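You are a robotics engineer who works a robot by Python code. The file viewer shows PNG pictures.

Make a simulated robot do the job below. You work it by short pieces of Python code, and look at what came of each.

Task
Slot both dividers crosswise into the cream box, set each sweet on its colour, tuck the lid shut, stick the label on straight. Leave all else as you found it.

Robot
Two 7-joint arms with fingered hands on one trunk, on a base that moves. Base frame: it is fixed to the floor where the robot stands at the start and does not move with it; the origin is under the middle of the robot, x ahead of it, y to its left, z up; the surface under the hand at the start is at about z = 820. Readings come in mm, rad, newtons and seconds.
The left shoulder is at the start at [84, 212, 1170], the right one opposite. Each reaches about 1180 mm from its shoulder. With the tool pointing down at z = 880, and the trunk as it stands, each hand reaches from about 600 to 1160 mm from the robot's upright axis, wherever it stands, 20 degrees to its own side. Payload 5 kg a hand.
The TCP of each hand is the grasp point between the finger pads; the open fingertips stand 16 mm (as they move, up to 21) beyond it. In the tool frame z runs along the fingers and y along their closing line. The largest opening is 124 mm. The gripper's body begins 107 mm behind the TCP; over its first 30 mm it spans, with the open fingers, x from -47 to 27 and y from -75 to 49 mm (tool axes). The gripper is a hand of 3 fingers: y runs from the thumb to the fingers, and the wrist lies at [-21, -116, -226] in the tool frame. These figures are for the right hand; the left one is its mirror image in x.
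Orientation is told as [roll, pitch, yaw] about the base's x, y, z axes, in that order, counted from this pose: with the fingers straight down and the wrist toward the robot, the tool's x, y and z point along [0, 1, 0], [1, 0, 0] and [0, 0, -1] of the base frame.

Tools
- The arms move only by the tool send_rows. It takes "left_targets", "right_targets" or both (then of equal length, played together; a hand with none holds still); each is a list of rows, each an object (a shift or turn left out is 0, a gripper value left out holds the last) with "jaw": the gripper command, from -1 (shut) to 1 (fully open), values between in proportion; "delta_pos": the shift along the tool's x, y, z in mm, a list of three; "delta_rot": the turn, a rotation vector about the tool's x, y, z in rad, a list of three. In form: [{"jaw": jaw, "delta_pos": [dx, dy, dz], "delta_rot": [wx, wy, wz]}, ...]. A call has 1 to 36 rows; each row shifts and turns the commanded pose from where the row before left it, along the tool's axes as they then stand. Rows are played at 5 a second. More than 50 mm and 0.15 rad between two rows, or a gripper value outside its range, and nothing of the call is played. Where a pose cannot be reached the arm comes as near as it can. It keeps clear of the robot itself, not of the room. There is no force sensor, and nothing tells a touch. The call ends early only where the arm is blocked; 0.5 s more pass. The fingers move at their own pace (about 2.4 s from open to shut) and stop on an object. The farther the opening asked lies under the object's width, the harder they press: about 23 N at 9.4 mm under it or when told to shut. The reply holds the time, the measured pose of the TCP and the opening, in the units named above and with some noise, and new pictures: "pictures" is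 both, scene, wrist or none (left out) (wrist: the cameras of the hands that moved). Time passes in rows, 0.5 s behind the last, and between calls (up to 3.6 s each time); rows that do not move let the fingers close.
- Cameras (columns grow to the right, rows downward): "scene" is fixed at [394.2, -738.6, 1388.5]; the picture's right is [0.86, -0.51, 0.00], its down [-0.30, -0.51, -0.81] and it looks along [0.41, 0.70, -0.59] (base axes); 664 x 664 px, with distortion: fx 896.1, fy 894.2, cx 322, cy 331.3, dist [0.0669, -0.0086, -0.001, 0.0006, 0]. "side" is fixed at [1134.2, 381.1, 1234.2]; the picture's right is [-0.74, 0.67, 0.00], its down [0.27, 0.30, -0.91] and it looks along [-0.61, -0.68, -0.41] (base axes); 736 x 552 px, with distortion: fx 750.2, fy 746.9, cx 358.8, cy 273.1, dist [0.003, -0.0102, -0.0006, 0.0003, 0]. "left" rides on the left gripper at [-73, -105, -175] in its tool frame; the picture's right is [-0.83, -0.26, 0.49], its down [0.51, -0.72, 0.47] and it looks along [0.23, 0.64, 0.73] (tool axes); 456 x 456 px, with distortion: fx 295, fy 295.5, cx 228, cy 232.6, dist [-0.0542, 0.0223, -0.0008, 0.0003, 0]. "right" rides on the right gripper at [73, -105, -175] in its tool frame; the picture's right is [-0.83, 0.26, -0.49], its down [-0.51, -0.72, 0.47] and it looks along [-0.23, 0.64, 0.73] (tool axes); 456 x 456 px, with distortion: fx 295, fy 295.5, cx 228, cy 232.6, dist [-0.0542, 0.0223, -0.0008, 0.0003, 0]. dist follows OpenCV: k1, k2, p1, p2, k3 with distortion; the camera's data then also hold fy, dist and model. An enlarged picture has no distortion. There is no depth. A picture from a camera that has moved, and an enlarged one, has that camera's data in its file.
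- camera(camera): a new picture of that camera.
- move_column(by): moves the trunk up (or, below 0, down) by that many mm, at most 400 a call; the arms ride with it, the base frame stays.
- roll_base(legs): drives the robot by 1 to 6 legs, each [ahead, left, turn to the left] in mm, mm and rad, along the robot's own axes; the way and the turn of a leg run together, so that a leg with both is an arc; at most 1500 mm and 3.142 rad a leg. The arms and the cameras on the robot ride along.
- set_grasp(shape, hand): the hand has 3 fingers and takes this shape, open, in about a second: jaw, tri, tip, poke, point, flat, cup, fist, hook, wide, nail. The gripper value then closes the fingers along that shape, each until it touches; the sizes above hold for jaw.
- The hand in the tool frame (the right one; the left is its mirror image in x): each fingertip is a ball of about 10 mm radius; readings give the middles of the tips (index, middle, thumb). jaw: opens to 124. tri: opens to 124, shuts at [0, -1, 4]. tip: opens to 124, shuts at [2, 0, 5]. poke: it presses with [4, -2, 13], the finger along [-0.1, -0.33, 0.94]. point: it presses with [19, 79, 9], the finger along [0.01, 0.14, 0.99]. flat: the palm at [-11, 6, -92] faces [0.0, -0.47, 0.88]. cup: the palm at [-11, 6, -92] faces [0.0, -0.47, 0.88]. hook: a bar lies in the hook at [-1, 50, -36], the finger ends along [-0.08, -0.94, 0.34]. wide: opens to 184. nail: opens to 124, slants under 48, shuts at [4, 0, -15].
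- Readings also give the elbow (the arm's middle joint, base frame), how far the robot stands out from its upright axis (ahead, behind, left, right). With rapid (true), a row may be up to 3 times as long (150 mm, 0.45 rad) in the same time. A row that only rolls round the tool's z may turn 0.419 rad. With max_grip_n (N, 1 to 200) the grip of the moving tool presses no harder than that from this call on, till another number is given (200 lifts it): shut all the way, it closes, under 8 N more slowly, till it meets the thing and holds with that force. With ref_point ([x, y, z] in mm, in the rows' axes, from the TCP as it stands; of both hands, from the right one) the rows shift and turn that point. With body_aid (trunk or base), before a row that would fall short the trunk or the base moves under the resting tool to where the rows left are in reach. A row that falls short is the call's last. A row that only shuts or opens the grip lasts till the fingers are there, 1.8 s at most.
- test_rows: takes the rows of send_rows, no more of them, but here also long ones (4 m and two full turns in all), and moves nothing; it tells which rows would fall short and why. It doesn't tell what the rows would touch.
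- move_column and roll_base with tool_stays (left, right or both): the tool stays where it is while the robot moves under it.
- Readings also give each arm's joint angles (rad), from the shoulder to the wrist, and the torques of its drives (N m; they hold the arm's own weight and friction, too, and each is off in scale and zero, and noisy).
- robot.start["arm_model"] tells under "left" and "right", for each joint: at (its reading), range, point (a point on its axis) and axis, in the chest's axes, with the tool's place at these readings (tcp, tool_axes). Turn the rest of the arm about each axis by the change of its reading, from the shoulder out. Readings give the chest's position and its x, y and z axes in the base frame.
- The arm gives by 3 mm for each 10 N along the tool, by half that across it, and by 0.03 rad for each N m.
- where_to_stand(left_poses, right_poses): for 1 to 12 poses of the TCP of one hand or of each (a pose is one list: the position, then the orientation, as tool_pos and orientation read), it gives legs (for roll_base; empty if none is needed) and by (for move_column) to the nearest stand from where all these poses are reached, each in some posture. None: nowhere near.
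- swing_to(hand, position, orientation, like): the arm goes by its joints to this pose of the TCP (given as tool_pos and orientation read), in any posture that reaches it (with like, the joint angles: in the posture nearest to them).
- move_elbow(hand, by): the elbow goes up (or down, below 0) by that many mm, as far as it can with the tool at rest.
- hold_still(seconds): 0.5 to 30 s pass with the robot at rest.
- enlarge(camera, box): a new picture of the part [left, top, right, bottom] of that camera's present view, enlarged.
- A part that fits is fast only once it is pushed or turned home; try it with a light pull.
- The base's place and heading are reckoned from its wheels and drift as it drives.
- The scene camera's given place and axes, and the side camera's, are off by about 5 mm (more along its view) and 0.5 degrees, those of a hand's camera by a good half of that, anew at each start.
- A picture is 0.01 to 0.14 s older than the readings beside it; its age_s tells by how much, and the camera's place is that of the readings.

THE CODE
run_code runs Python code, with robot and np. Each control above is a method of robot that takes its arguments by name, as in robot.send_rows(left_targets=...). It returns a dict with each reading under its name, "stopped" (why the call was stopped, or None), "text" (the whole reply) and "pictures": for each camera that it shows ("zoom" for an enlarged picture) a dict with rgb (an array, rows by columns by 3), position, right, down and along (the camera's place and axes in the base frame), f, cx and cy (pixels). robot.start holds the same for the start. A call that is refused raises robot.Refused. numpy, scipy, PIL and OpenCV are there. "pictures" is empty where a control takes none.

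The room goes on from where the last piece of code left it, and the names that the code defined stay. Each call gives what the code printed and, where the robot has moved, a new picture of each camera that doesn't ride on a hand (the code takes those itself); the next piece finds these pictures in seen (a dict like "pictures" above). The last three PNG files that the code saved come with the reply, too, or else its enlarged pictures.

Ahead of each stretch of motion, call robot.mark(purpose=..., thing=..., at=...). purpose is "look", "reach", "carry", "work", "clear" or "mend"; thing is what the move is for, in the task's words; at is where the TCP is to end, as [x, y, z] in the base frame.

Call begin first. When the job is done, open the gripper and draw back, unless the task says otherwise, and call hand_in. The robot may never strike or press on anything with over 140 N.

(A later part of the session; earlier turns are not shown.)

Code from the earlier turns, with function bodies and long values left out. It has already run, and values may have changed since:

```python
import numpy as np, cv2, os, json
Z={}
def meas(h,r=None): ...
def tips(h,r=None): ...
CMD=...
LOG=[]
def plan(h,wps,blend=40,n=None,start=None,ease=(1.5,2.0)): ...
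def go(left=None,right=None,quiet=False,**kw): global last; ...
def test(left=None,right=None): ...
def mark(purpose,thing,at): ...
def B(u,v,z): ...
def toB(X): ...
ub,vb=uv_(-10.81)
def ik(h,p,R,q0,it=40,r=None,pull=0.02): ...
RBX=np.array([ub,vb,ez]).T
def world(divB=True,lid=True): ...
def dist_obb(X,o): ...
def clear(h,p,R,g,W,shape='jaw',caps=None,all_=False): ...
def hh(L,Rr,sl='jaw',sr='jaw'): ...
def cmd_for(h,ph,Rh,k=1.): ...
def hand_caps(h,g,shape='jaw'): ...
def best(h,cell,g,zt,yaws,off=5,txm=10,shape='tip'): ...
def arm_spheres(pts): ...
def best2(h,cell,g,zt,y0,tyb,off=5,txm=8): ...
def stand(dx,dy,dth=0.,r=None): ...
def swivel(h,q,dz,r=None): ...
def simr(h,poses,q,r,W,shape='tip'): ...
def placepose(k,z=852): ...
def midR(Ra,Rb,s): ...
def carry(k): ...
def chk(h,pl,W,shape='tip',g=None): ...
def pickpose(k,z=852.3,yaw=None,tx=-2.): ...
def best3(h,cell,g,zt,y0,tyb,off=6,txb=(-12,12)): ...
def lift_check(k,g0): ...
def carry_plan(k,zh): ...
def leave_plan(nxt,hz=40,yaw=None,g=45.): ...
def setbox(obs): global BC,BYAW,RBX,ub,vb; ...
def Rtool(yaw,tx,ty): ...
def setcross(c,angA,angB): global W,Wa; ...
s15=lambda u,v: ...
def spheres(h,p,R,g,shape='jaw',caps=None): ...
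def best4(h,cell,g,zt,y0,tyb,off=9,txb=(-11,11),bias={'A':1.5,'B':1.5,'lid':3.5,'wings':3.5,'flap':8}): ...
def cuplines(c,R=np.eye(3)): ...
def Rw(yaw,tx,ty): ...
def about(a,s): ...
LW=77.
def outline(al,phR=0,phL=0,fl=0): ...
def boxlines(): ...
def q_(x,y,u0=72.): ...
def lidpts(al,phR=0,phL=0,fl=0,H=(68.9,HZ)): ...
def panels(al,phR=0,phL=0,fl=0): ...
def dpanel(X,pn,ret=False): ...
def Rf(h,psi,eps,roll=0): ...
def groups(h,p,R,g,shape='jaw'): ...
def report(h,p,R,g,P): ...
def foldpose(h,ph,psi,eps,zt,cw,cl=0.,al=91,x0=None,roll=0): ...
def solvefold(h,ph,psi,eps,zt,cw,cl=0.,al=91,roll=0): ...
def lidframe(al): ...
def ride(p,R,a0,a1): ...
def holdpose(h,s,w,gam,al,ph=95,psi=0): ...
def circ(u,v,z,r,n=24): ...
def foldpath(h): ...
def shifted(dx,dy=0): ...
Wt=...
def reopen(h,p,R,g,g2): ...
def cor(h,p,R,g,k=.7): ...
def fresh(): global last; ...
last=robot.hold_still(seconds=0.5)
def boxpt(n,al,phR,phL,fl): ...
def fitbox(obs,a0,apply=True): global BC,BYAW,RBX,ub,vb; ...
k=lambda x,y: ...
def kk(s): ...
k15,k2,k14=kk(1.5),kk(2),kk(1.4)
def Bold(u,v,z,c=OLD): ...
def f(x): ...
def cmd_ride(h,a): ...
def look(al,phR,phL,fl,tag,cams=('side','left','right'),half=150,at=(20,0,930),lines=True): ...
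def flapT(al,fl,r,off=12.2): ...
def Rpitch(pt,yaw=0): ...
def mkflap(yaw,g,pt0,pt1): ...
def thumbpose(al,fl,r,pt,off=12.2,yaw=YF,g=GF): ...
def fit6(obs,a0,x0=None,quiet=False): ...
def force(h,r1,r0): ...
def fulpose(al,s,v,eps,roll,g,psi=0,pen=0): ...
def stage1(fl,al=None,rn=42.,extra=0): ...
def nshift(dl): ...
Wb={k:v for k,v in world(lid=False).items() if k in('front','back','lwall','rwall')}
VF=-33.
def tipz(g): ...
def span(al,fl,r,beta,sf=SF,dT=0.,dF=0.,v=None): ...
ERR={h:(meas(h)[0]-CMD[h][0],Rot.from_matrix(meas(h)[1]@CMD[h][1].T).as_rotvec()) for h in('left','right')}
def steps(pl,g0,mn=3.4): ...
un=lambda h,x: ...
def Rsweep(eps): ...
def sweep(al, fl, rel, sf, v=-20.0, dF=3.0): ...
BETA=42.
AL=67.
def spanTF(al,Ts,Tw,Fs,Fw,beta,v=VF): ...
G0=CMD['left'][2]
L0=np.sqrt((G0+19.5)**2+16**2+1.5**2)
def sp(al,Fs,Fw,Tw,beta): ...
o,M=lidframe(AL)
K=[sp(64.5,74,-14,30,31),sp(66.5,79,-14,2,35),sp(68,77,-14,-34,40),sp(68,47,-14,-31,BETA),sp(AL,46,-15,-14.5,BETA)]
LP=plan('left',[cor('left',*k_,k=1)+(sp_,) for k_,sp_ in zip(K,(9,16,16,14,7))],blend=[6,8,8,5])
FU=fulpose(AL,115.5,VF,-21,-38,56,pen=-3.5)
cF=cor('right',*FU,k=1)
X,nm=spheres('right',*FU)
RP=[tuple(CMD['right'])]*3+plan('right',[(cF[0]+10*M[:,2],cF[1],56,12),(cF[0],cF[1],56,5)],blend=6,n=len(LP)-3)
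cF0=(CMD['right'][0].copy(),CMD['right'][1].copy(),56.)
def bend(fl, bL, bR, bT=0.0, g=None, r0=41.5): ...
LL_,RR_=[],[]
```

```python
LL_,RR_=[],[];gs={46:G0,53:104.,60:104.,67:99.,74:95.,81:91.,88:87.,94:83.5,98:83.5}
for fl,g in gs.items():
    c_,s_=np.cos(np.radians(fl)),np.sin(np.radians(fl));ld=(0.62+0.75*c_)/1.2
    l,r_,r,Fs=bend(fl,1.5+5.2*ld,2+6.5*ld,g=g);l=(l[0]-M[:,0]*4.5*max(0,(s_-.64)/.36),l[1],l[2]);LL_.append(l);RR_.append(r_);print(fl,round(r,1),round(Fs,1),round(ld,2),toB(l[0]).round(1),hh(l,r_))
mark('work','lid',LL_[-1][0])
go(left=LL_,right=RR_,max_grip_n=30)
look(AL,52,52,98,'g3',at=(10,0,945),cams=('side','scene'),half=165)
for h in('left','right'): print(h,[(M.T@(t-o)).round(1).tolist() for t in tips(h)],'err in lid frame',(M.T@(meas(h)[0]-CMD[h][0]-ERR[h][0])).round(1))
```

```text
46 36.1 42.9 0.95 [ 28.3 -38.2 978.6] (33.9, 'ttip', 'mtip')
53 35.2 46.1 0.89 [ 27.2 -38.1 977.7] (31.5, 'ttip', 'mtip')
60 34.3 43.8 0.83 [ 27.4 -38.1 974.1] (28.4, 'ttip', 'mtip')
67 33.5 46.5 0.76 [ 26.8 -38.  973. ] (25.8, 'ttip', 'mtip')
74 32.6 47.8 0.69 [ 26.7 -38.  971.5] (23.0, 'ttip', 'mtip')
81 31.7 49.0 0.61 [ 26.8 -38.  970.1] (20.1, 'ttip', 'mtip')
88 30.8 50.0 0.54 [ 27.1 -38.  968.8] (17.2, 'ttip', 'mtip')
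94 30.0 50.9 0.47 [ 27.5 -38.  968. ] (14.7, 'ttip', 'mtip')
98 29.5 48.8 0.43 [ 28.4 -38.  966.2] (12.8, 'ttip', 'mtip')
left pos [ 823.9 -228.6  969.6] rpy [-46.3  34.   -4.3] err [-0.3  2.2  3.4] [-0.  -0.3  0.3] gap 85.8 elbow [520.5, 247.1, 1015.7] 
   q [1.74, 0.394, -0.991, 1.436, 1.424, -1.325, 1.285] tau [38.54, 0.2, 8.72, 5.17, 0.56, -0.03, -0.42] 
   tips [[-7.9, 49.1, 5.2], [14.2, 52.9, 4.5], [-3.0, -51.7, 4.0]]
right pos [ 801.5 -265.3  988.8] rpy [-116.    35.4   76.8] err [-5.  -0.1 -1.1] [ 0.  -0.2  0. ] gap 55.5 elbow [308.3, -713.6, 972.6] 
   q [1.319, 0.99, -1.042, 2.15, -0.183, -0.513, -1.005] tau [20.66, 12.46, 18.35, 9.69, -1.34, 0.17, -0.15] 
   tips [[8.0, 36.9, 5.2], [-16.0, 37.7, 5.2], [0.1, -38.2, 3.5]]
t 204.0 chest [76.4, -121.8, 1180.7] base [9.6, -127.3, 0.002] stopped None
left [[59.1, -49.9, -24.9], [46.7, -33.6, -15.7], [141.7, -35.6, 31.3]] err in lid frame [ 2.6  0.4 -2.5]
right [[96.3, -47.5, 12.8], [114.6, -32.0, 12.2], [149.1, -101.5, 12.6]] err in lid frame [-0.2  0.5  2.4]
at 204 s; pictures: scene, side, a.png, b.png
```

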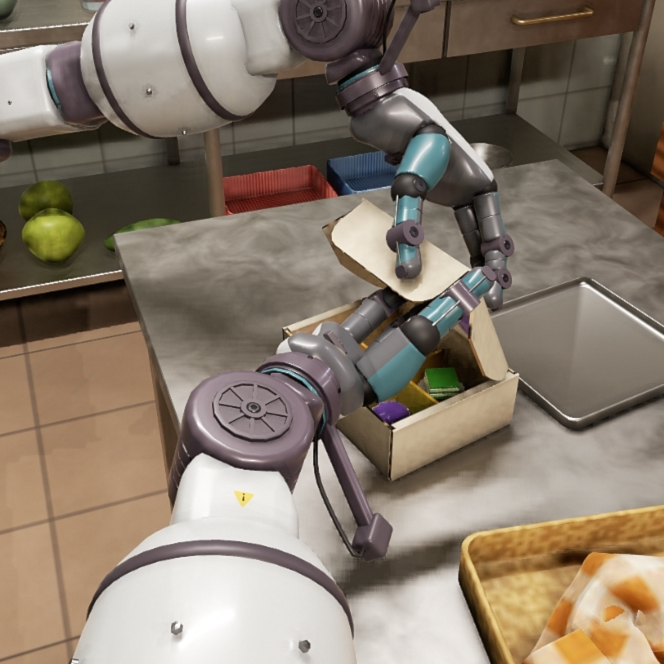

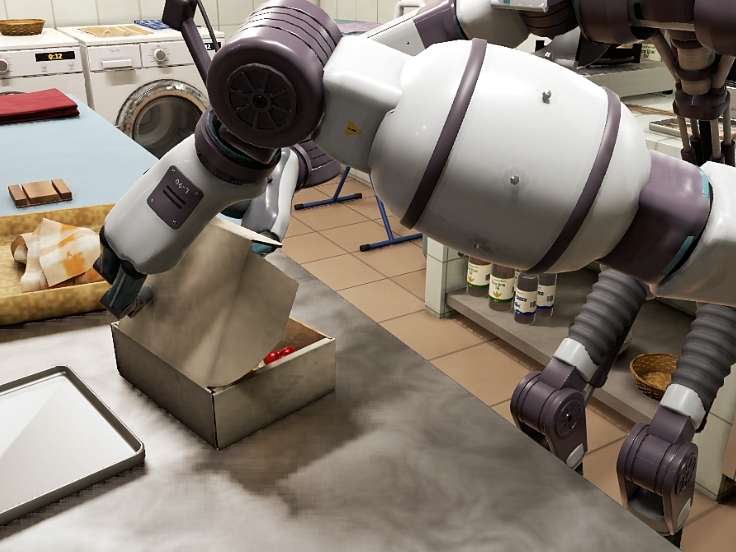

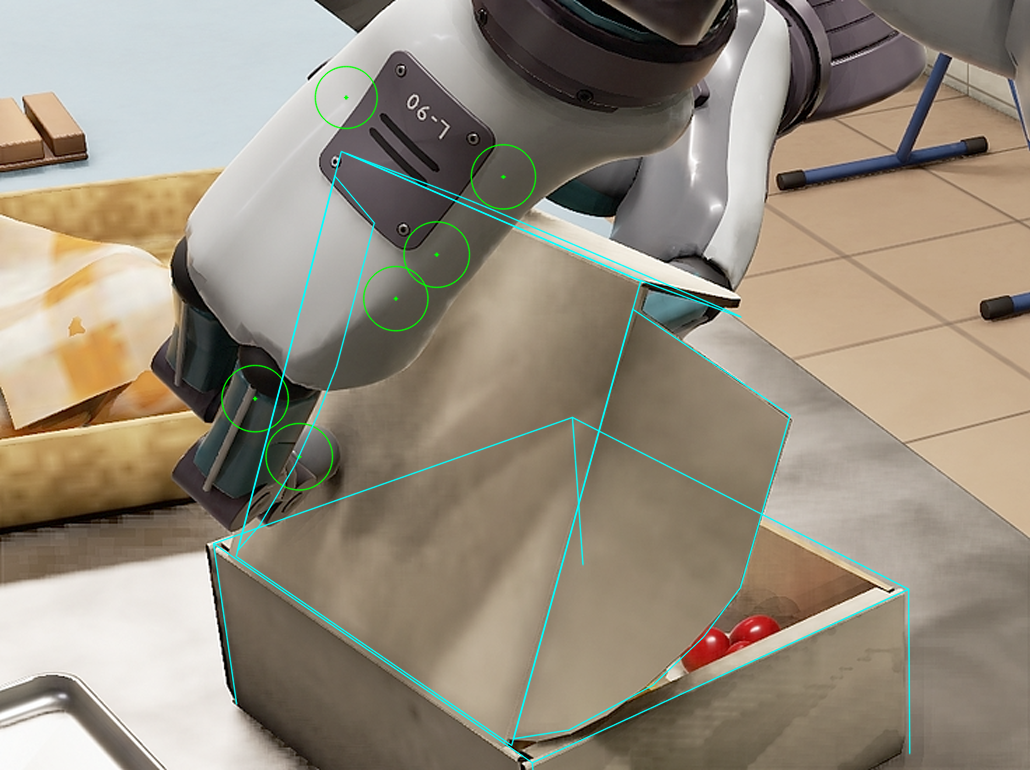

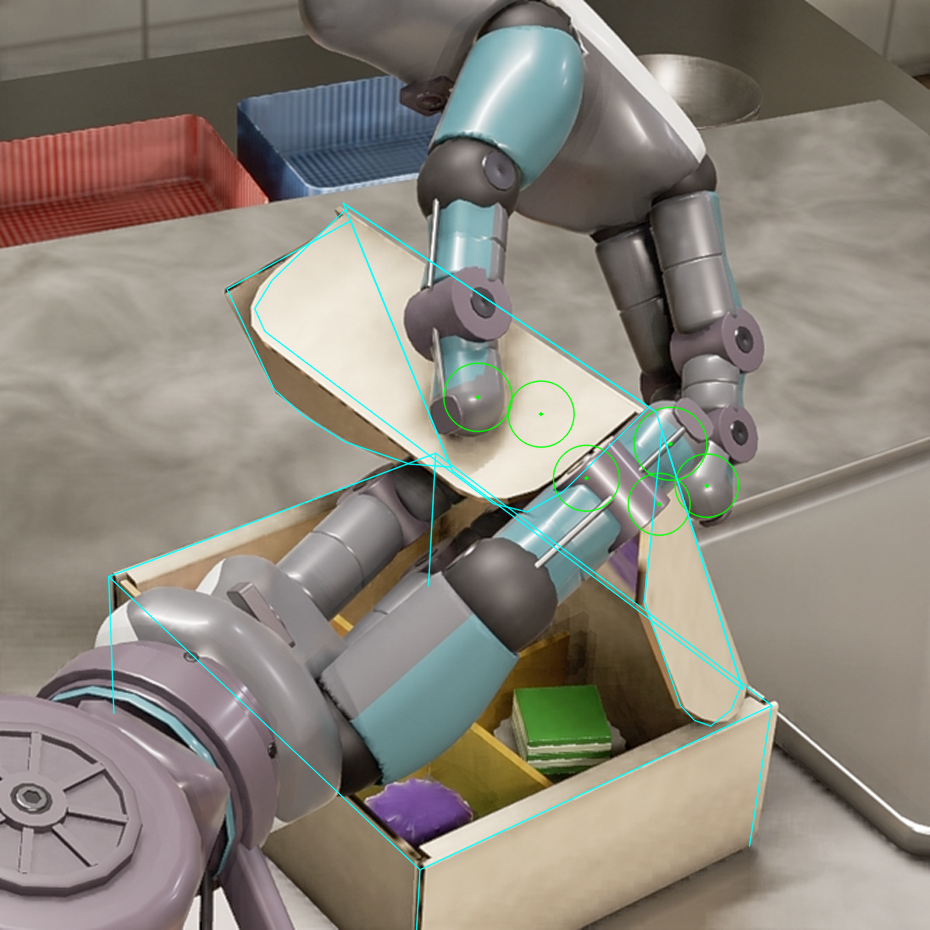

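```python
LL_,RR_=[],[]
seq=[(103,79.5,1),(108,76,1),(110,76,1),(110,76,1),(104,80,.88),(96,84,.7),(87,88.5,.5),(78,93.5,.28),(69,98.5,.08),(60,103.5,0),(52,103.5,0),(47,103.5,0)]
for fl,g,w_ in seq:
    c_,s_=np.cos(np.radians(fl)),np.sin(np.radians(fl));ld=(0.62+0.75*c_)/1.2*w_
    l,r_,r,Fs=bend(fl,1.5*w_+5.2*ld,.5+1.5*w_+5.5*ld,g=g);l=(l[0]-M[:,0]*4.5*w_,l[1],l[2]);LL_.append(l);RR_.append(r_);print(fl,round(r,1),round(Fs,1),toB(l[0]).round(1),hh(l,r_)[0])
mark('work','lid',LL_[-1][0])
go(left=LL_,right=RR_,max_grip_n=30)
look(AL,52,52,60,'g4',at=(10,0,945),cams=('side','scene'),half=165)
for h in('left','right'): print(h,[(M.T@(t-o)).round(1).tolist() for t in tips(h)],'err in lid frame',(M.T@(meas(h)[0]-CMD[h][0]-ERR[h][0])).round(1))
```

```text
103 28.8 50.6 [ 28.7 -38.  966. ] 10.3
108 28.1 51.9 [ 29.2 -37.9 965.7] 8.0
110 27.8 50.8 [ 29.8 -37.9 964.8] 7.0
110 27.8 50.8 [ 29.8 -37.9 964.8] 7.0
104 28.7 49.6 [ 29.3 -38.  965.9] 9.7
96 29.7 49.3 [ 28.6 -38.  968.4] 13.2
87 30.9 48.9 [ 28.4 -38.  971.4] 17.0
78 32.1 47.7 [ 29.  -38.  974.4] 20.5
69 33.2 46.2 [ 30.2 -38.  977.2] 24.2
60 34.3 44.3 [ 31.5 -38.1 979.2] 27.8
52 35.3 46.9 [ 32.  -38.1 982.5] 30.8
47 35.9 48.3 [ 32.6 -38.1 984.5] 32.6
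left pos [ 828.2 -230.   983.7] rpy [-47.3  46.   -4.8] err [-0.2  0.7 -0.8] [-0.   0.  -0.2] gap 104.5 elbow [533.3, 218.3, 1028.9] 
   q [1.778, 0.332, -0.97, 1.286, 1.548, -1.468, 1.307] tau [46.37, 0.11, 13.09, 6.39, 0.66, 1.29, -0.19] 
   tips [[-8.8, 59.9, 4.7], [15.6, 62.0, 4.8], [-0.2, -59.9, 4.1]]
right pos [ 798.8 -265.5  989.1] rpy [-116.    35.1   76.6] err [-3.7 -0.1  0.9] [ 0.4 -0.2 -0.2] gap 55.3 elbow [308.8, -716.2, 973.7] 
   q [1.311, 0.99, -1.037, 2.155, -0.192, -0.517, -1.0] tau [19.71, 14.31, 16.83, 10.38, -0.85, 0.37, -0.09] 
   tips [[8.0, 36.9, 5.2], [-14.8, 38.5, 4.8], [0.1, -38.2, 3.5]]
t 207.0 chest [77.8, -123.4, 1180.7] base [9.6, -127.3, 0.002] stopped None
left [[55.7, -52.3, -30.1], [46.5, -34.5, -16.1], [164.9, -35.0, 17.0]] err in lid frame [-1.3 -1.1 -1. ]
right [[97.7, -47.5, 15.1], [114.7, -32.1, 14.8], [150.3, -101.7, 15.2]] err in lid frame [1.1 0.5 0.5]
at 207 s; pictures: scene, side, a.png, b.png
```

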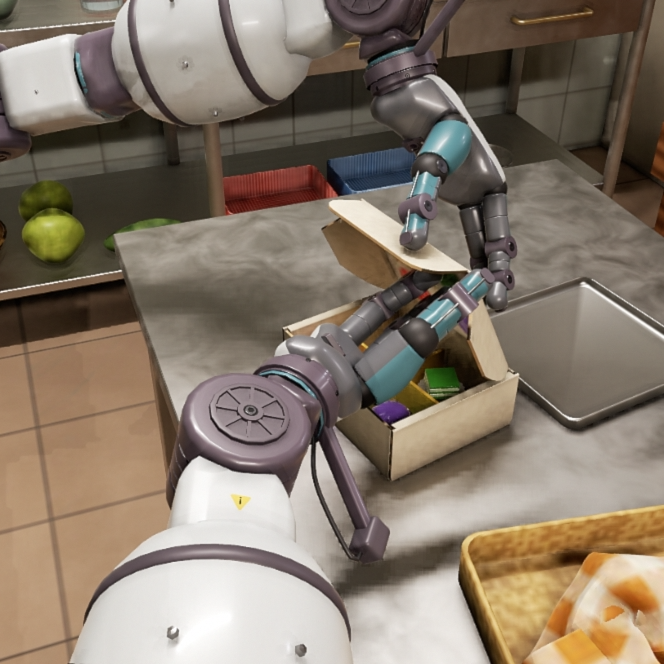

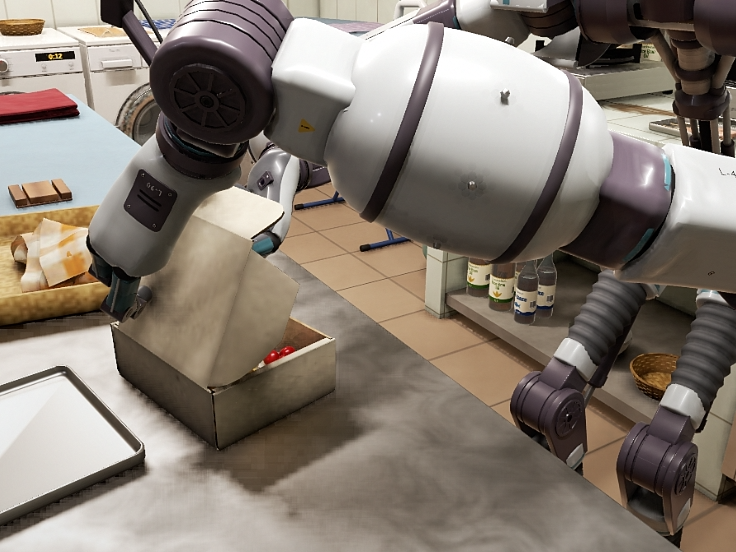

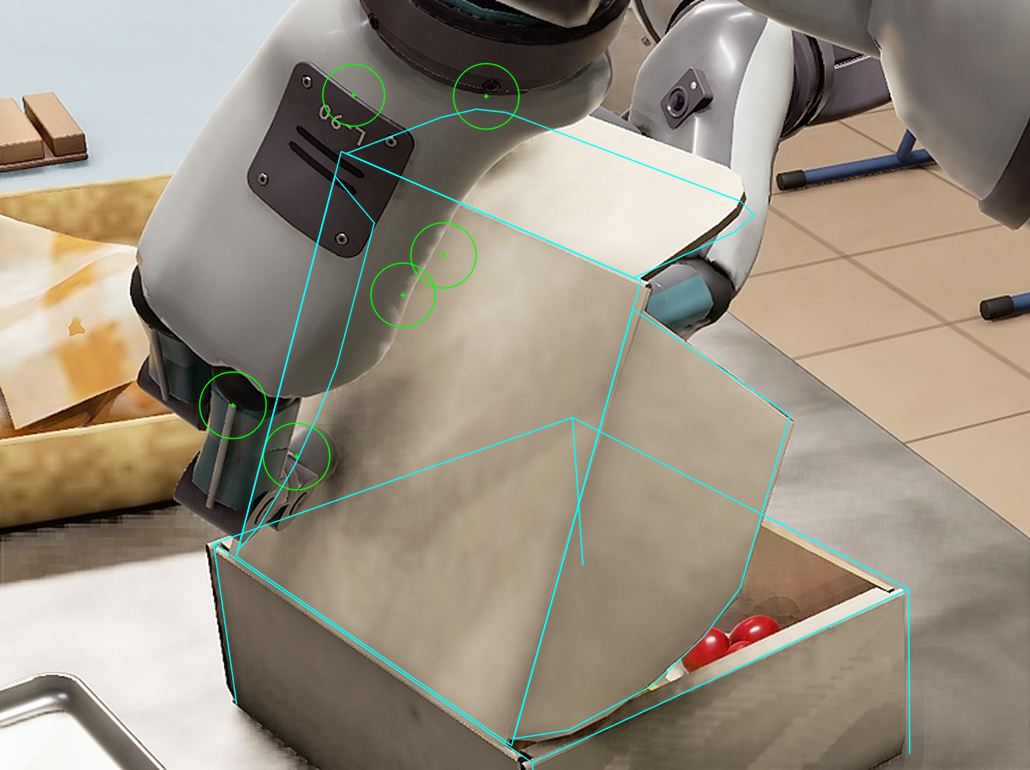

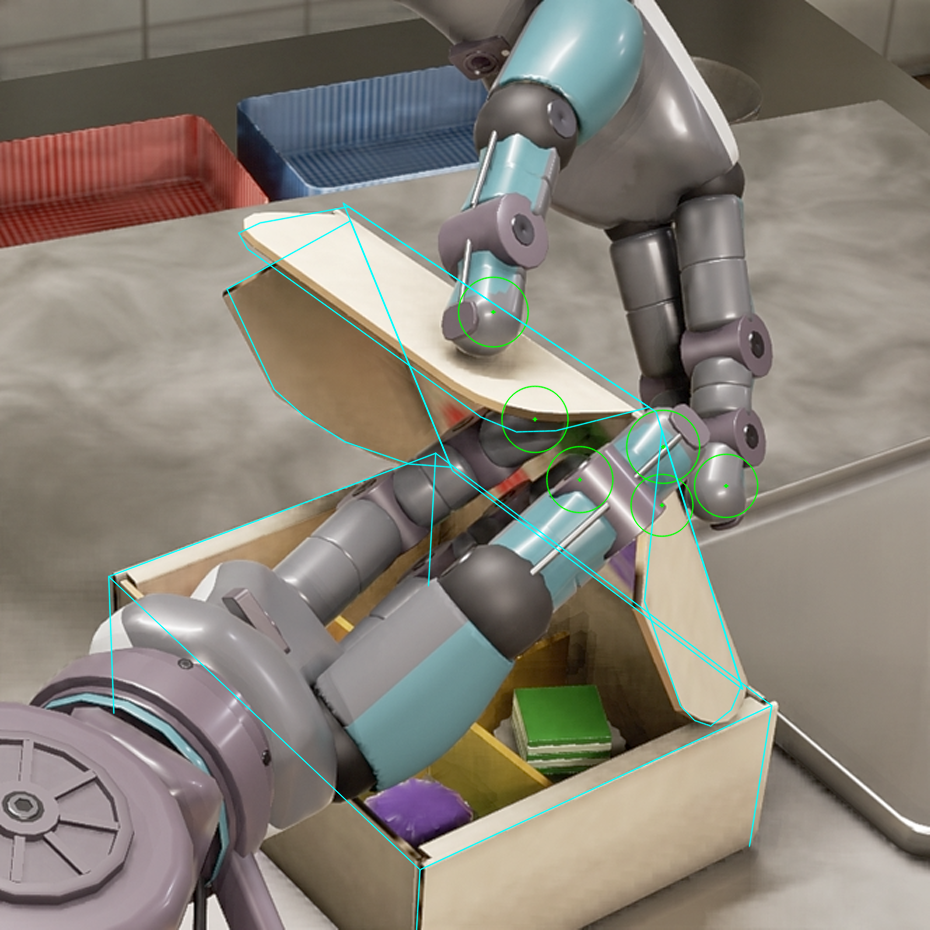

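```python
a,b=Z['g4side'],Z['g4scene']
obs=[('BR',a,k14(207,545)),('BRb',a,k14(234,702)),('FL',a,k14(906,591)),('CL',a,k14(646,285)),('WL1',a,k14(793,420)),('WL2',a,k14(741,590)),('TL0',a,k14(724,224)),
 ('BR',b,k14(778,704)),('BRb',b,k14(753,845)),('WR2',b,k14(680,709)),('WL1',b,k14(224,294)),('WL2',b,k14(273,390)),('CL',b,k14(339,212)),('FL',b,k14(112,576)),('FR',b,k14(421,867)),('TL1',b,k14(247,229))]
ang=fitbox(obs,[66,52,52,53]);FL0=ang[3]
Wb={k:v for k,v in world(lid=False).items() if k in('front','back','lwall','rwall')};Wb['table']=Wt['table']
print(report('left',*meas('left'),103.5,panels(*ang)),'|',report('right',*meas('right'),56,panels(*ang)))
GAM=56.
def wingR(al,ph,w,psi,cl,sT=75.,g=None):
    # thumb ball on the wing at (sT,w); middle finger cl short of the wing or so, by the gap
    R=ride(np.zeros(3),Rf('right',psi,GAM),90,al)[1];o,M=lidframe(al);f=np.radians(ph)
    T=o+M@np.array([sT,-LW-w*np.cos(f)-12.2*np.sin(f),w*np.sin(f)-12.2*np.cos(f)])
    return T-R@np.array([0,-(10+g/2),3.]),R,g
SCH=[(66,52,36,8,29.),(67,61,34.5,6,24.5),(68,70,33,4,20.),(69,79,31.5,2,15.5),(69.5,87,30,0,11.),(69.5,94,29,-2,7.)]
for al,ph,w,psi,g in SCH:
    x=wingR(al,ph,w,psi,0,g=g);print(al,ph,toB(x[0]).round(1),report('right',*x,panels(al,ph,ph,FL0)))
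for al in(50,46,43):
    x=ride(*wingR(69.5,94,29,-2,0,g=7)[:2],69.5,al);print(al,clear('right',*x,3,Wb,'jaw',all_=True)[:3],round(dpanel(spheres('right',*x,3)[0],panels(al,94,94,FL0)['flap']).min(),1))
```

```text
box [ 795.4 -194.2] yaw 2.51 al,phR,phL,fl [65.6 52.2 51.3 49.4] res mm [('BR', [0.7, -0.3]), ('BRb', [-0.6, 0.7]), ('FL', [-0.3, -0.4]), ('CL', [-0.1, -0.5]), ('WL1', [-0.3, 0.1]), ('WL2', [-0.5, 0.7]), ('TL0', [2.8, -1.9]), ('BR', [-1.1, 0.0]), ('BRb', [-0.3, -0.2]), ('WR2', [-0.0, 0.0]), ('WL1', [0.3, -0.2]), ('WL2', [0.5, 0.4]), ('CL', [-0.2, -1.3]), ('FL', [-0.2, -0.3]), ('FR', [0.7, 0.4]), ('TL1', [-0.0, 0.4])]
ttip/flap 3.7 @[-34, 32]; mtip/lid 4.3 @[48, -34] | mtip/lid 1.6 @[117, -33]
66 52 [ 13.7 -84.7 940. ] ttip/wR -0.2 @[75, 36]; mtip/lid 2.3 @[82, -59]; palm2/flap 5.9 @[-59, 50]
67 61 [ 12.6 -82.4 940.1] ttip/wR -0.2 @[75, 35]; mtip/lid 3.5 @[82, -60]; palm2/flap 7.3 @[-57, 50]
68 70 [ 12.1 -79.9 940.4] ttip/wR -0.2 @[75, 33]; mtip/lid 4.2 @[82, -60]
69 79 [ 12.3 -77.3 941.1] ttip/wR -0.2 @[75, 32]; mtip/lid 4.4 @[82, -60]
69.5 87 [ 12.7 -75.3 941.5] ttip/wR -0.2 @[75, 30]; mtip/lid 3.9 @[82, -61]; mtip/wR 5.3 @[82, 15]; palm2/flap 7.2 @[-46, 50]
69.5 94 [ 12.7 -73.6 941.5] ttip/wR -0.2 @[75, 29]; mtip/lid 3.5 @[82, -62]; itip/wR 1.9 @[69, 36]; mprox/flap 7.6 @[-35, 50]; palm2/flap 6.1 @[-43, 50]
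50 [(23.8, 'rwall', 'itip'), (31.9, 'front', 'iprox'), (54.3, 'table', 'cam')] 6.1
46 [(19.5, 'rwall', 'itip'), (22.5, 'front', 'iprox'), (34.6, 'table', 'cam')] 6.1
43 [(15.5, 'front', 'iprox'), (16.5, 'rwall', 'itip'), (19.9, 'table', 'cam')] 6.1
at 207 s; pictures: none, as the robot has not moved
```

```python
GL=CMD['left'][2]
def Rlean(pt,beta):
    t=np.radians(pt);y=np.array([np.cos(t),0,np.sin(t)]);z0=np.array([np.sin(t),0,-np.cos(t)]);z=z0*np.cos(np.radians(beta))+np.array([0,-1,0])*np.sin(np.radians(beta))
    return RBX@np.array([np.cross(y,z),y,z]).T
def wingL(al,ph,w,off,pt=-36,beta=44,sI=92.):
    R=Rlean(pt,beta);o,M=lidframe(al);f=np.radians(ph)
    T=o+M@np.array([sI,LW+w*np.cos(f)+off*np.sin(f),w*np.sin(f)-off*np.cos(f)])
    return T-R@np.array([-8.5,9.3+GL/2,5.]),R,GL
ERR['left']=(np.array([-1.3,1.4,-.3]),np.zeros(3));ERR['right']=(np.array([-3.5,-.4,.3]),ERR['right'][1])
AP=64.;o,M=lidframe(AP)
preL=wingL(AP,52,41,20);pL,RL,_=CMD['left']
wp=[(pL+M@np.array([10,8,-14]),RL,GL,14),(preL[0]+M@np.array([-4,4,-48]),midR(RL,preL[1],.8),GL,36),cor('left',*preL,k=1)+(18,)]
LP=plan('left',wp,blend=[10,25])
x=wingR(AP,52,36,8,0,g=29.);preR=(reopen('right',x[0],x[1],29,42)+4*M[:,2],x[1],42.)
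pR,RR,_=CMD['right'];cR=cor('right',*preR,k=1)
wp=[(pR+M@np.array([-8,-7,9]),midR(RR,cR[1],.08),56,14),((pR+cR[0])/2+M@np.array([-4,-12,10]),midR(RR,cR[1],.5),56,20),cR+(14,)]
n=max(len(LP),len(plan('right',wp,blend=[8,15])));RP=steps(plan('right',wp,blend=[8,15],n=n),56.)
LP=plan('left',[(pL+M@np.array([10,8,-14]),RL,GL,14),(preL[0]+M@np.array([-4,4,-48]),midR(RL,preL[1],.8),GL,36),cor('left',*preL,k=1)+(18,)],blend=[10,25],n=n)
for a_ in(61.5,66):
    P=panels(a_,52,52,FL0)
    for h,pl in(('left',LP),('right',RP)): print(a_,h,[(lambda z:(round(z[0]),z[1]))(min((dpanel(spheres(h,*un(h,x))[0],pn).min(),k_) for k_,pn in P.items())) for x in pl])
print([round(x[2]) for x in RP],[clear('right',*x,Wb,'jaw')[0] for x in RP])
for al,ph,w in[(64,52,41),(67,73,37.5),(69,94,34),(45,94,34)]:
    x=wingL(al,ph,w,11.8);q,ep,er,pts=ik('left',x[0],x[1],last['left_joint angles'],it=100);print(al,ph,toB(x[0]).round(),report('left',*x,panels(al,ph,ph,FL0)),clear('left',*x,Wb,'jaw'),np.round(q,2).tolist(),round(ep,1),pts[3].round())
t=test(left=LP+[wingL(69,94,34,11.8),wingL(45,94,34,11.8)],right=RP)
```

```text
61.5 left [(10, 'lid'), (19, 'lid'), (17, 'lid'), (13, 'lid'), (9, 'lid'), (26, 'wL'), (32, 'wL'), (23, 'wL'), (14, 'wL'), (11, 'wL')]
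61.5 right [(-3, 'lid'), (3, 'lid'), (6, 'lid'), (8, 'lid'), (9, 'lid'), (9, 'lid'), (7, 'lid'), (5, 'lid'), (3, 'lid'), (3, 'lid')]
66 left [(6, 'lid'), (14, 'lid'), (12, 'lid'), (8, 'lid'), (4, 'lid'), (21, 'wL'), (28, 'wL'), (18, 'wL'), (9, 'wL'), (7, 'wL')]
66 right [(6, 'lid'), (12, 'lid'), (12, 'wR'), (11, 'wR'), (11, 'wR'), (13, 'wR'), (11, 'wR'), (9, 'wR'), (7, 'wR'), (7, 'wR')]
[56, 56, 56, 56, 56, 56, 49, 46, 42, 42] [39.5, 38.5, 42.5, 43.5, 44.0, 43.1, 41.0, 39.3, 37.8, 37.5]
64 52 [-45. 121. 986.] itip/wL 0.3 @[92, 41] (60.2, 'lwall', 'mtip') [1.63, 0.72, -0.87, 1.78, 1.49, -1.41, 1.4] 0.0 [ 436.  383. 1009.]
67 73 [-48. 109. 986.] itip/wL 0.3 @[92, 38] (54.3, 'lwall', 'mtip') [1.63, 0.7, -0.88, 1.78, 1.48, -1.4, 1.42] 0.0 [ 441.  378. 1009.]
69 94 [-47.  96. 987.] itip/wL 0.3 @[92, 34] (51.3, 'lwall', 'mtip') [1.64, 0.68, -0.89, 1.78, 1.47, -1.4, 1.44] 0.0 [ 447.  370. 1009.]
45 94 [-71.  96. 954.] itip/wL 0.3 @[92, 34] (20.4, 'lwall', 'mtip') [1.58, 0.72, -0.9, 1.85, 1.43, -1.36, 1.46] 0.1 [429. 382. 992.]
12 rows: every row is in reach
left fingertips at the last pose, as now bent (base frame): [[769.0, -108.0, 920.0], [759.0, -90.0, 905.0], [668.0, -105.0, 986.0]]
right fingertips at the last pose, as now bent (base frame): [[803.0, -249.0, 925.0], [814.0, -244.0, 945.0], [819.0, -322.0, 937.0]]
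at 207 s; pictures: scene, side
```

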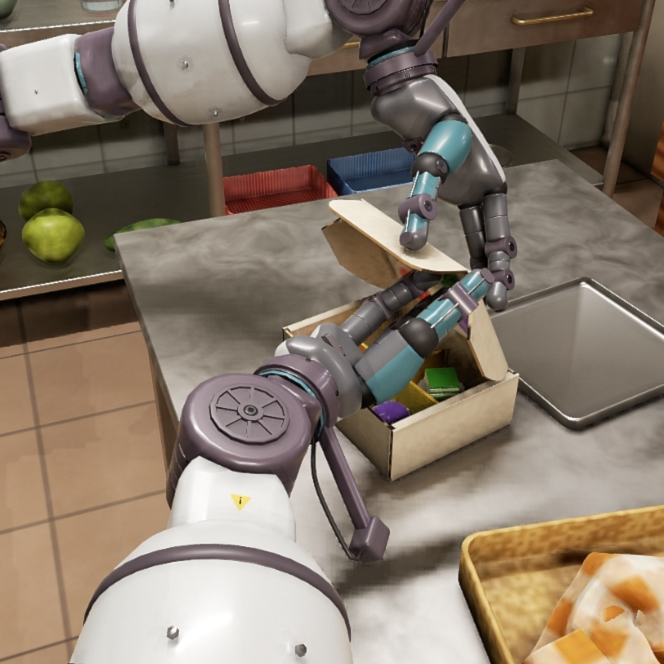

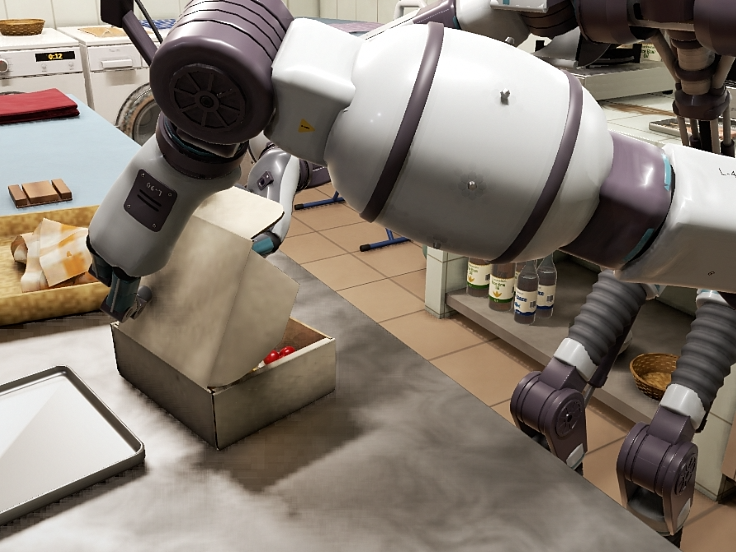

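```python
wpl=[(pL+M@np.array([10,8,-20]),RL,GL,16),(preL[0]+M@np.array([-4,4,-62]),midR(RL,preL[1],.8),GL,38),cor('left',*preL,k=1)+(20,)]
n=len(plan('left',wpl,blend=[10,25]));LP=plan('left',wpl,blend=[10,25]);RP=steps(plan('right',wp,blend=[8,15],n=n),56.)
P=panels(67,52,52,FL0);print([round(min(dpanel(spheres('left',*un('left',x))[0],pn).min() for pn in P.values())) for x in LP])
mark('reach','lid',RP[-1][0])
go(left=LP,right=RP,max_grip_n=20)
look(AP,52,52,FL0,'g5',at=(10,0,935),cams=('side','scene','right'),half=155)
for h in('left','right'): print(h,[(M.T@(t-o)).round(1).tolist() for t in tips(h)])
```

```text
[5, 17, 20, 17, 14, 24, 37, 29, 17, 8, 6]
left pos [750.7 -69.7 986. ] rpy [-43.8  36.2   2.6] err [-0.3  0.2 -2. ] [ 0.2  0.2 -0.1] gap 102.8 elbow [437.3, 391.3, 1016.7] 
   q [1.646, 0.73, -0.894, 1.758, 1.506, -1.395, 1.386] tau [36.1, 7.13, 14.86, 2.81, 0.35, 1.62, -0.27] 
   tips [[-7.9, 61.3, 5.3], [15.7, 61.0, 5.4], [0.4, -63.0, 3.3]]
right pos [ 809.8 -285.7  935.6] rpy [-59.7   3.3  99.6] err [-1.9 -1.1 -0.8] [ 0.5 -0.1 -0.1] gap 40.8 elbow [340.7, -740.1, 1102.3] 
   q [1.819, 1.089, -1.407, 1.979, 1.349, -0.408, -1.227] tau [22.72, 5.76, 18.73, 4.02, 0.24, 1.58, 0.14] 
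   tips [[9.4, 30.8, 5.4], [-14.9, 29.9, 5.7], [0.3, -30.0, 4.4]]
t 209.7 chest [76.9, -122.3, 1182.0] base [9.6, -127.3, 0.002] stopped None
left [[89.4, 117.1, 20.5], [82.0, 134.0, 35.2], [197.3, 124.3, 82.4]]
right [[66.1, -62.1, 37.0], [79.4, -60.3, 16.8], [71.9, -121.4, 21.9]]
at 210 s; pictures: scene, side, a.png, b.png, c.png
```

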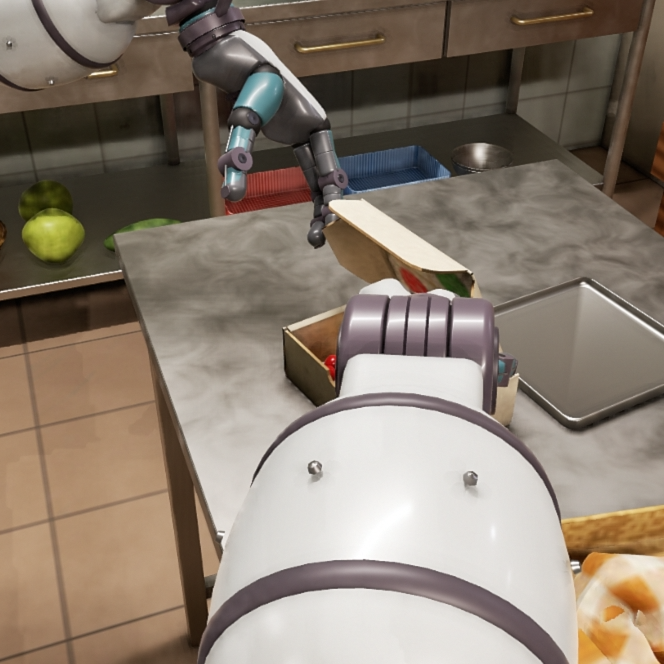

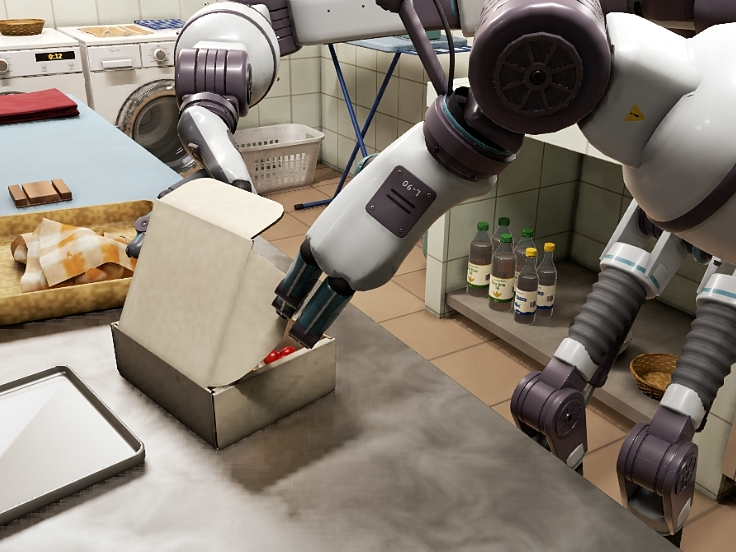

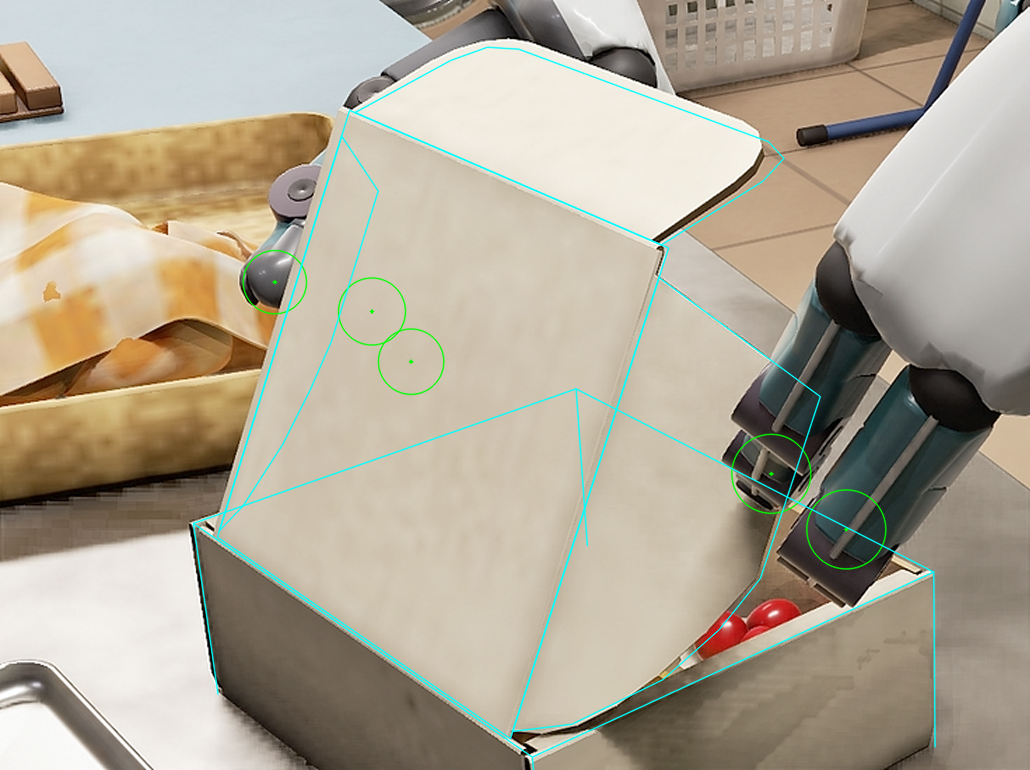

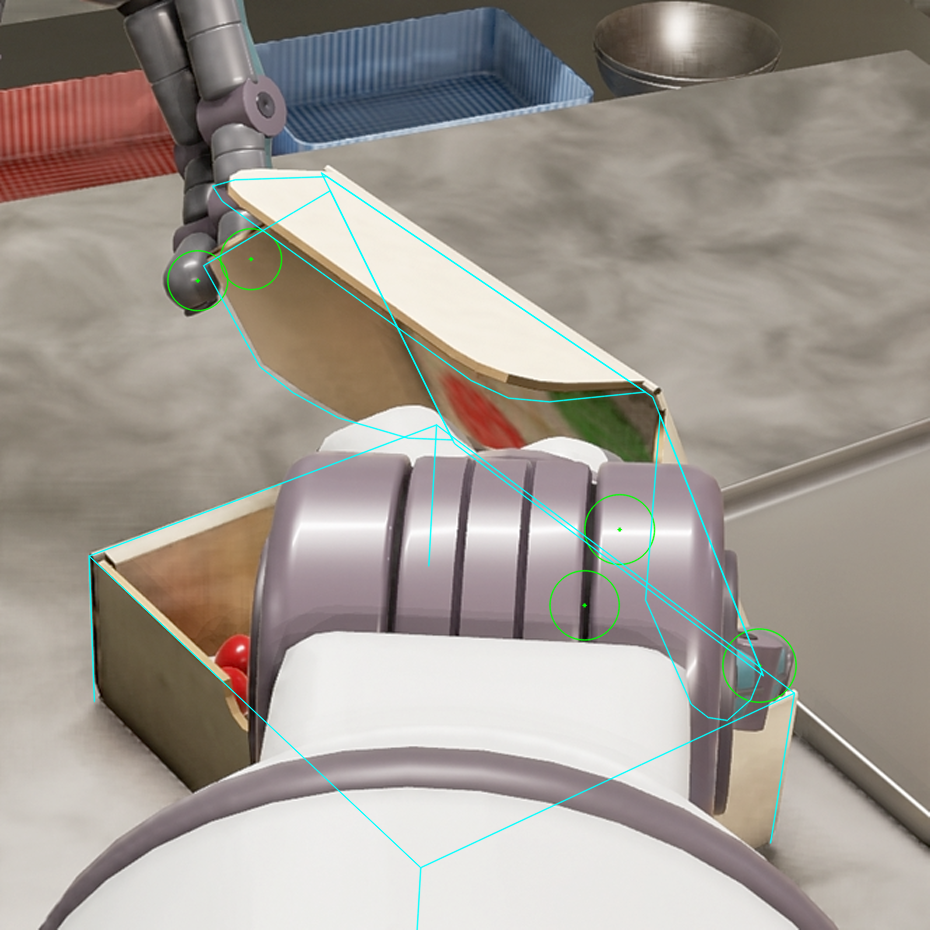

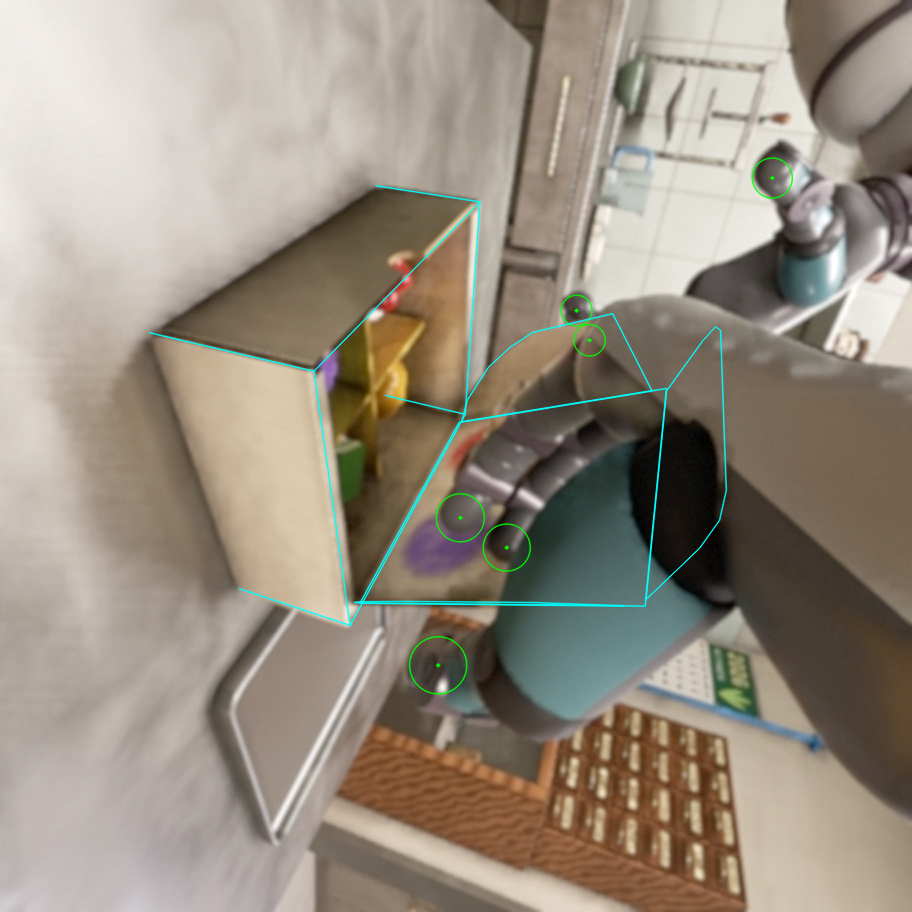

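```python
ERR['left']=(np.array([-1.,1.1,-1.]),np.zeros(3));ERR['right']=(np.array([-2.4,-1.1,-.3]),ERR['right'][1])
LL_,RR_=[],[]
x=wingR(65.3,52,36,8,0,g=29.);RR_.append(cor('right',reopen('right',x[0],x[1],29,35)+2*M[:,2],x[1],35.,k=1));LL_.append(cor('left',*wingL(65.3,52,41,15.5),k=1))
S2=[(65.5,52,36,8,29.,41),(66.3,59,34.8,6.5,25.5,39.8),(67,66,33.7,5,22.,38.6),(67.8,73,32.6,3.5,18.5,37.4),(68.4,80,31.4,1.8,15.,36.2),(68.8,87,30.2,0,11.,35),(69,92,29.4,-1.3,7.,34.2),(69,95,29,-2,0.,33.8),(69,95,29,-2,0.,33.8)]
for al,ph,w,psi,g,wl in S2:
    k_=(ph-52)/43;x=wingR(al,ph,w,psi,0,g=max(g,7.));RR_.append(cor('right',x[0]+vb*1.2*k_,x[1],g,k=1))
    LL_.append(cor('left',*wingL(al,ph,wl,13.3-1.0*k_-3.0*k_),k=1))
print([toB(x[0]).round(1).tolist() for x in LL_]);print([toB(x[0]).round(1).tolist() for x in RR_])
mark('work','lid',RR_[-1][0])
go(left=LL_,right=RR_,max_grip_n=22)
look(69,95,95,FL0,'g6',at=(10,0,935),cams=('side','scene','right'),half=155)
o,M=lidframe(69)
for h in('left','right'): print(h,[(M.T@(t-o)).round(1).tolist() for t in tips(h)])
```

```text
[[-40.0, 122.9, 988.9], [-41.0, 121.2, 988.5], [-43.1, 116.8, 988.0], [-44.8, 112.1, 987.6], [-45.7, 107.2, 987.7], [-46.2, 102.3, 987.9], [-46.3, 97.3, 988.1], [-46.1, 93.8, 988.3], [-46.1, 91.8, 988.3], [-46.1, 91.8, 988.3]]
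[[14.0, -86.7, 939.0], [15.6, -83.8, 939.9], [14.8, -81.8, 939.9], [14.1, -79.7, 940.0], [13.9, -77.5, 940.3], [14.0, -75.3, 940.7], [14.2, -73.3, 941.1], [14.5, -72.5, 941.3], [14.5, -70.9, 941.3], [14.5, -70.9, 941.3]]
left pos [ 744.1 -103.4  986.7] rpy [-43.6  36.2   2.9] err [-1.3  1.2 -1.6] [0.3 0.2 0.1] gap 102.1 elbow [448.6, 371.1, 1016.7] 
   q [1.658, 0.684, -0.909, 1.777, 1.47, -1.398, 1.45] tau [39.34, 3.09, 15.32, 3.9, 0.67, 2.4, -0.22] 
   tips [[-7.7, 62.1, 5.0], [15.7, 61.0, 5.4], [0.4, -63.0, 3.3]]
right pos [ 808.2 -265.3  940.4] rpy [-54.9  -0.7  90.4] err [-4.8 -0.9 -0.9] [ 0.3 -0.2 -0.2] gap 11.1 elbow [359.3, -727.0, 1086.5] 
   q [1.782, 1.035, -1.339, 2.016, 1.007, -0.522, -0.735] tau [21.77, 3.96, 16.71, 5.84, 0.34, 1.68, 0.15] 
   tips [[8.9, 8.4, 3.3], [-15.9, 9.6, 1.8], [0.9, -9.5, 0.8]]
t 212.2 chest [76.9, -121.5, 1180.2] base [9.5, -127.3, 0.002] stopped None
left [[90.2, 84.3, 35.0], [82.2, 100.9, 49.5], [192.9, 90.7, 106.5]]
right [[70.1, -63.0, 38.8], [85.2, -62.5, 19.0], [76.6, -81.0, 34.2]]
at 212 s; pictures: scene, side, a.png, b.png, c.png
```

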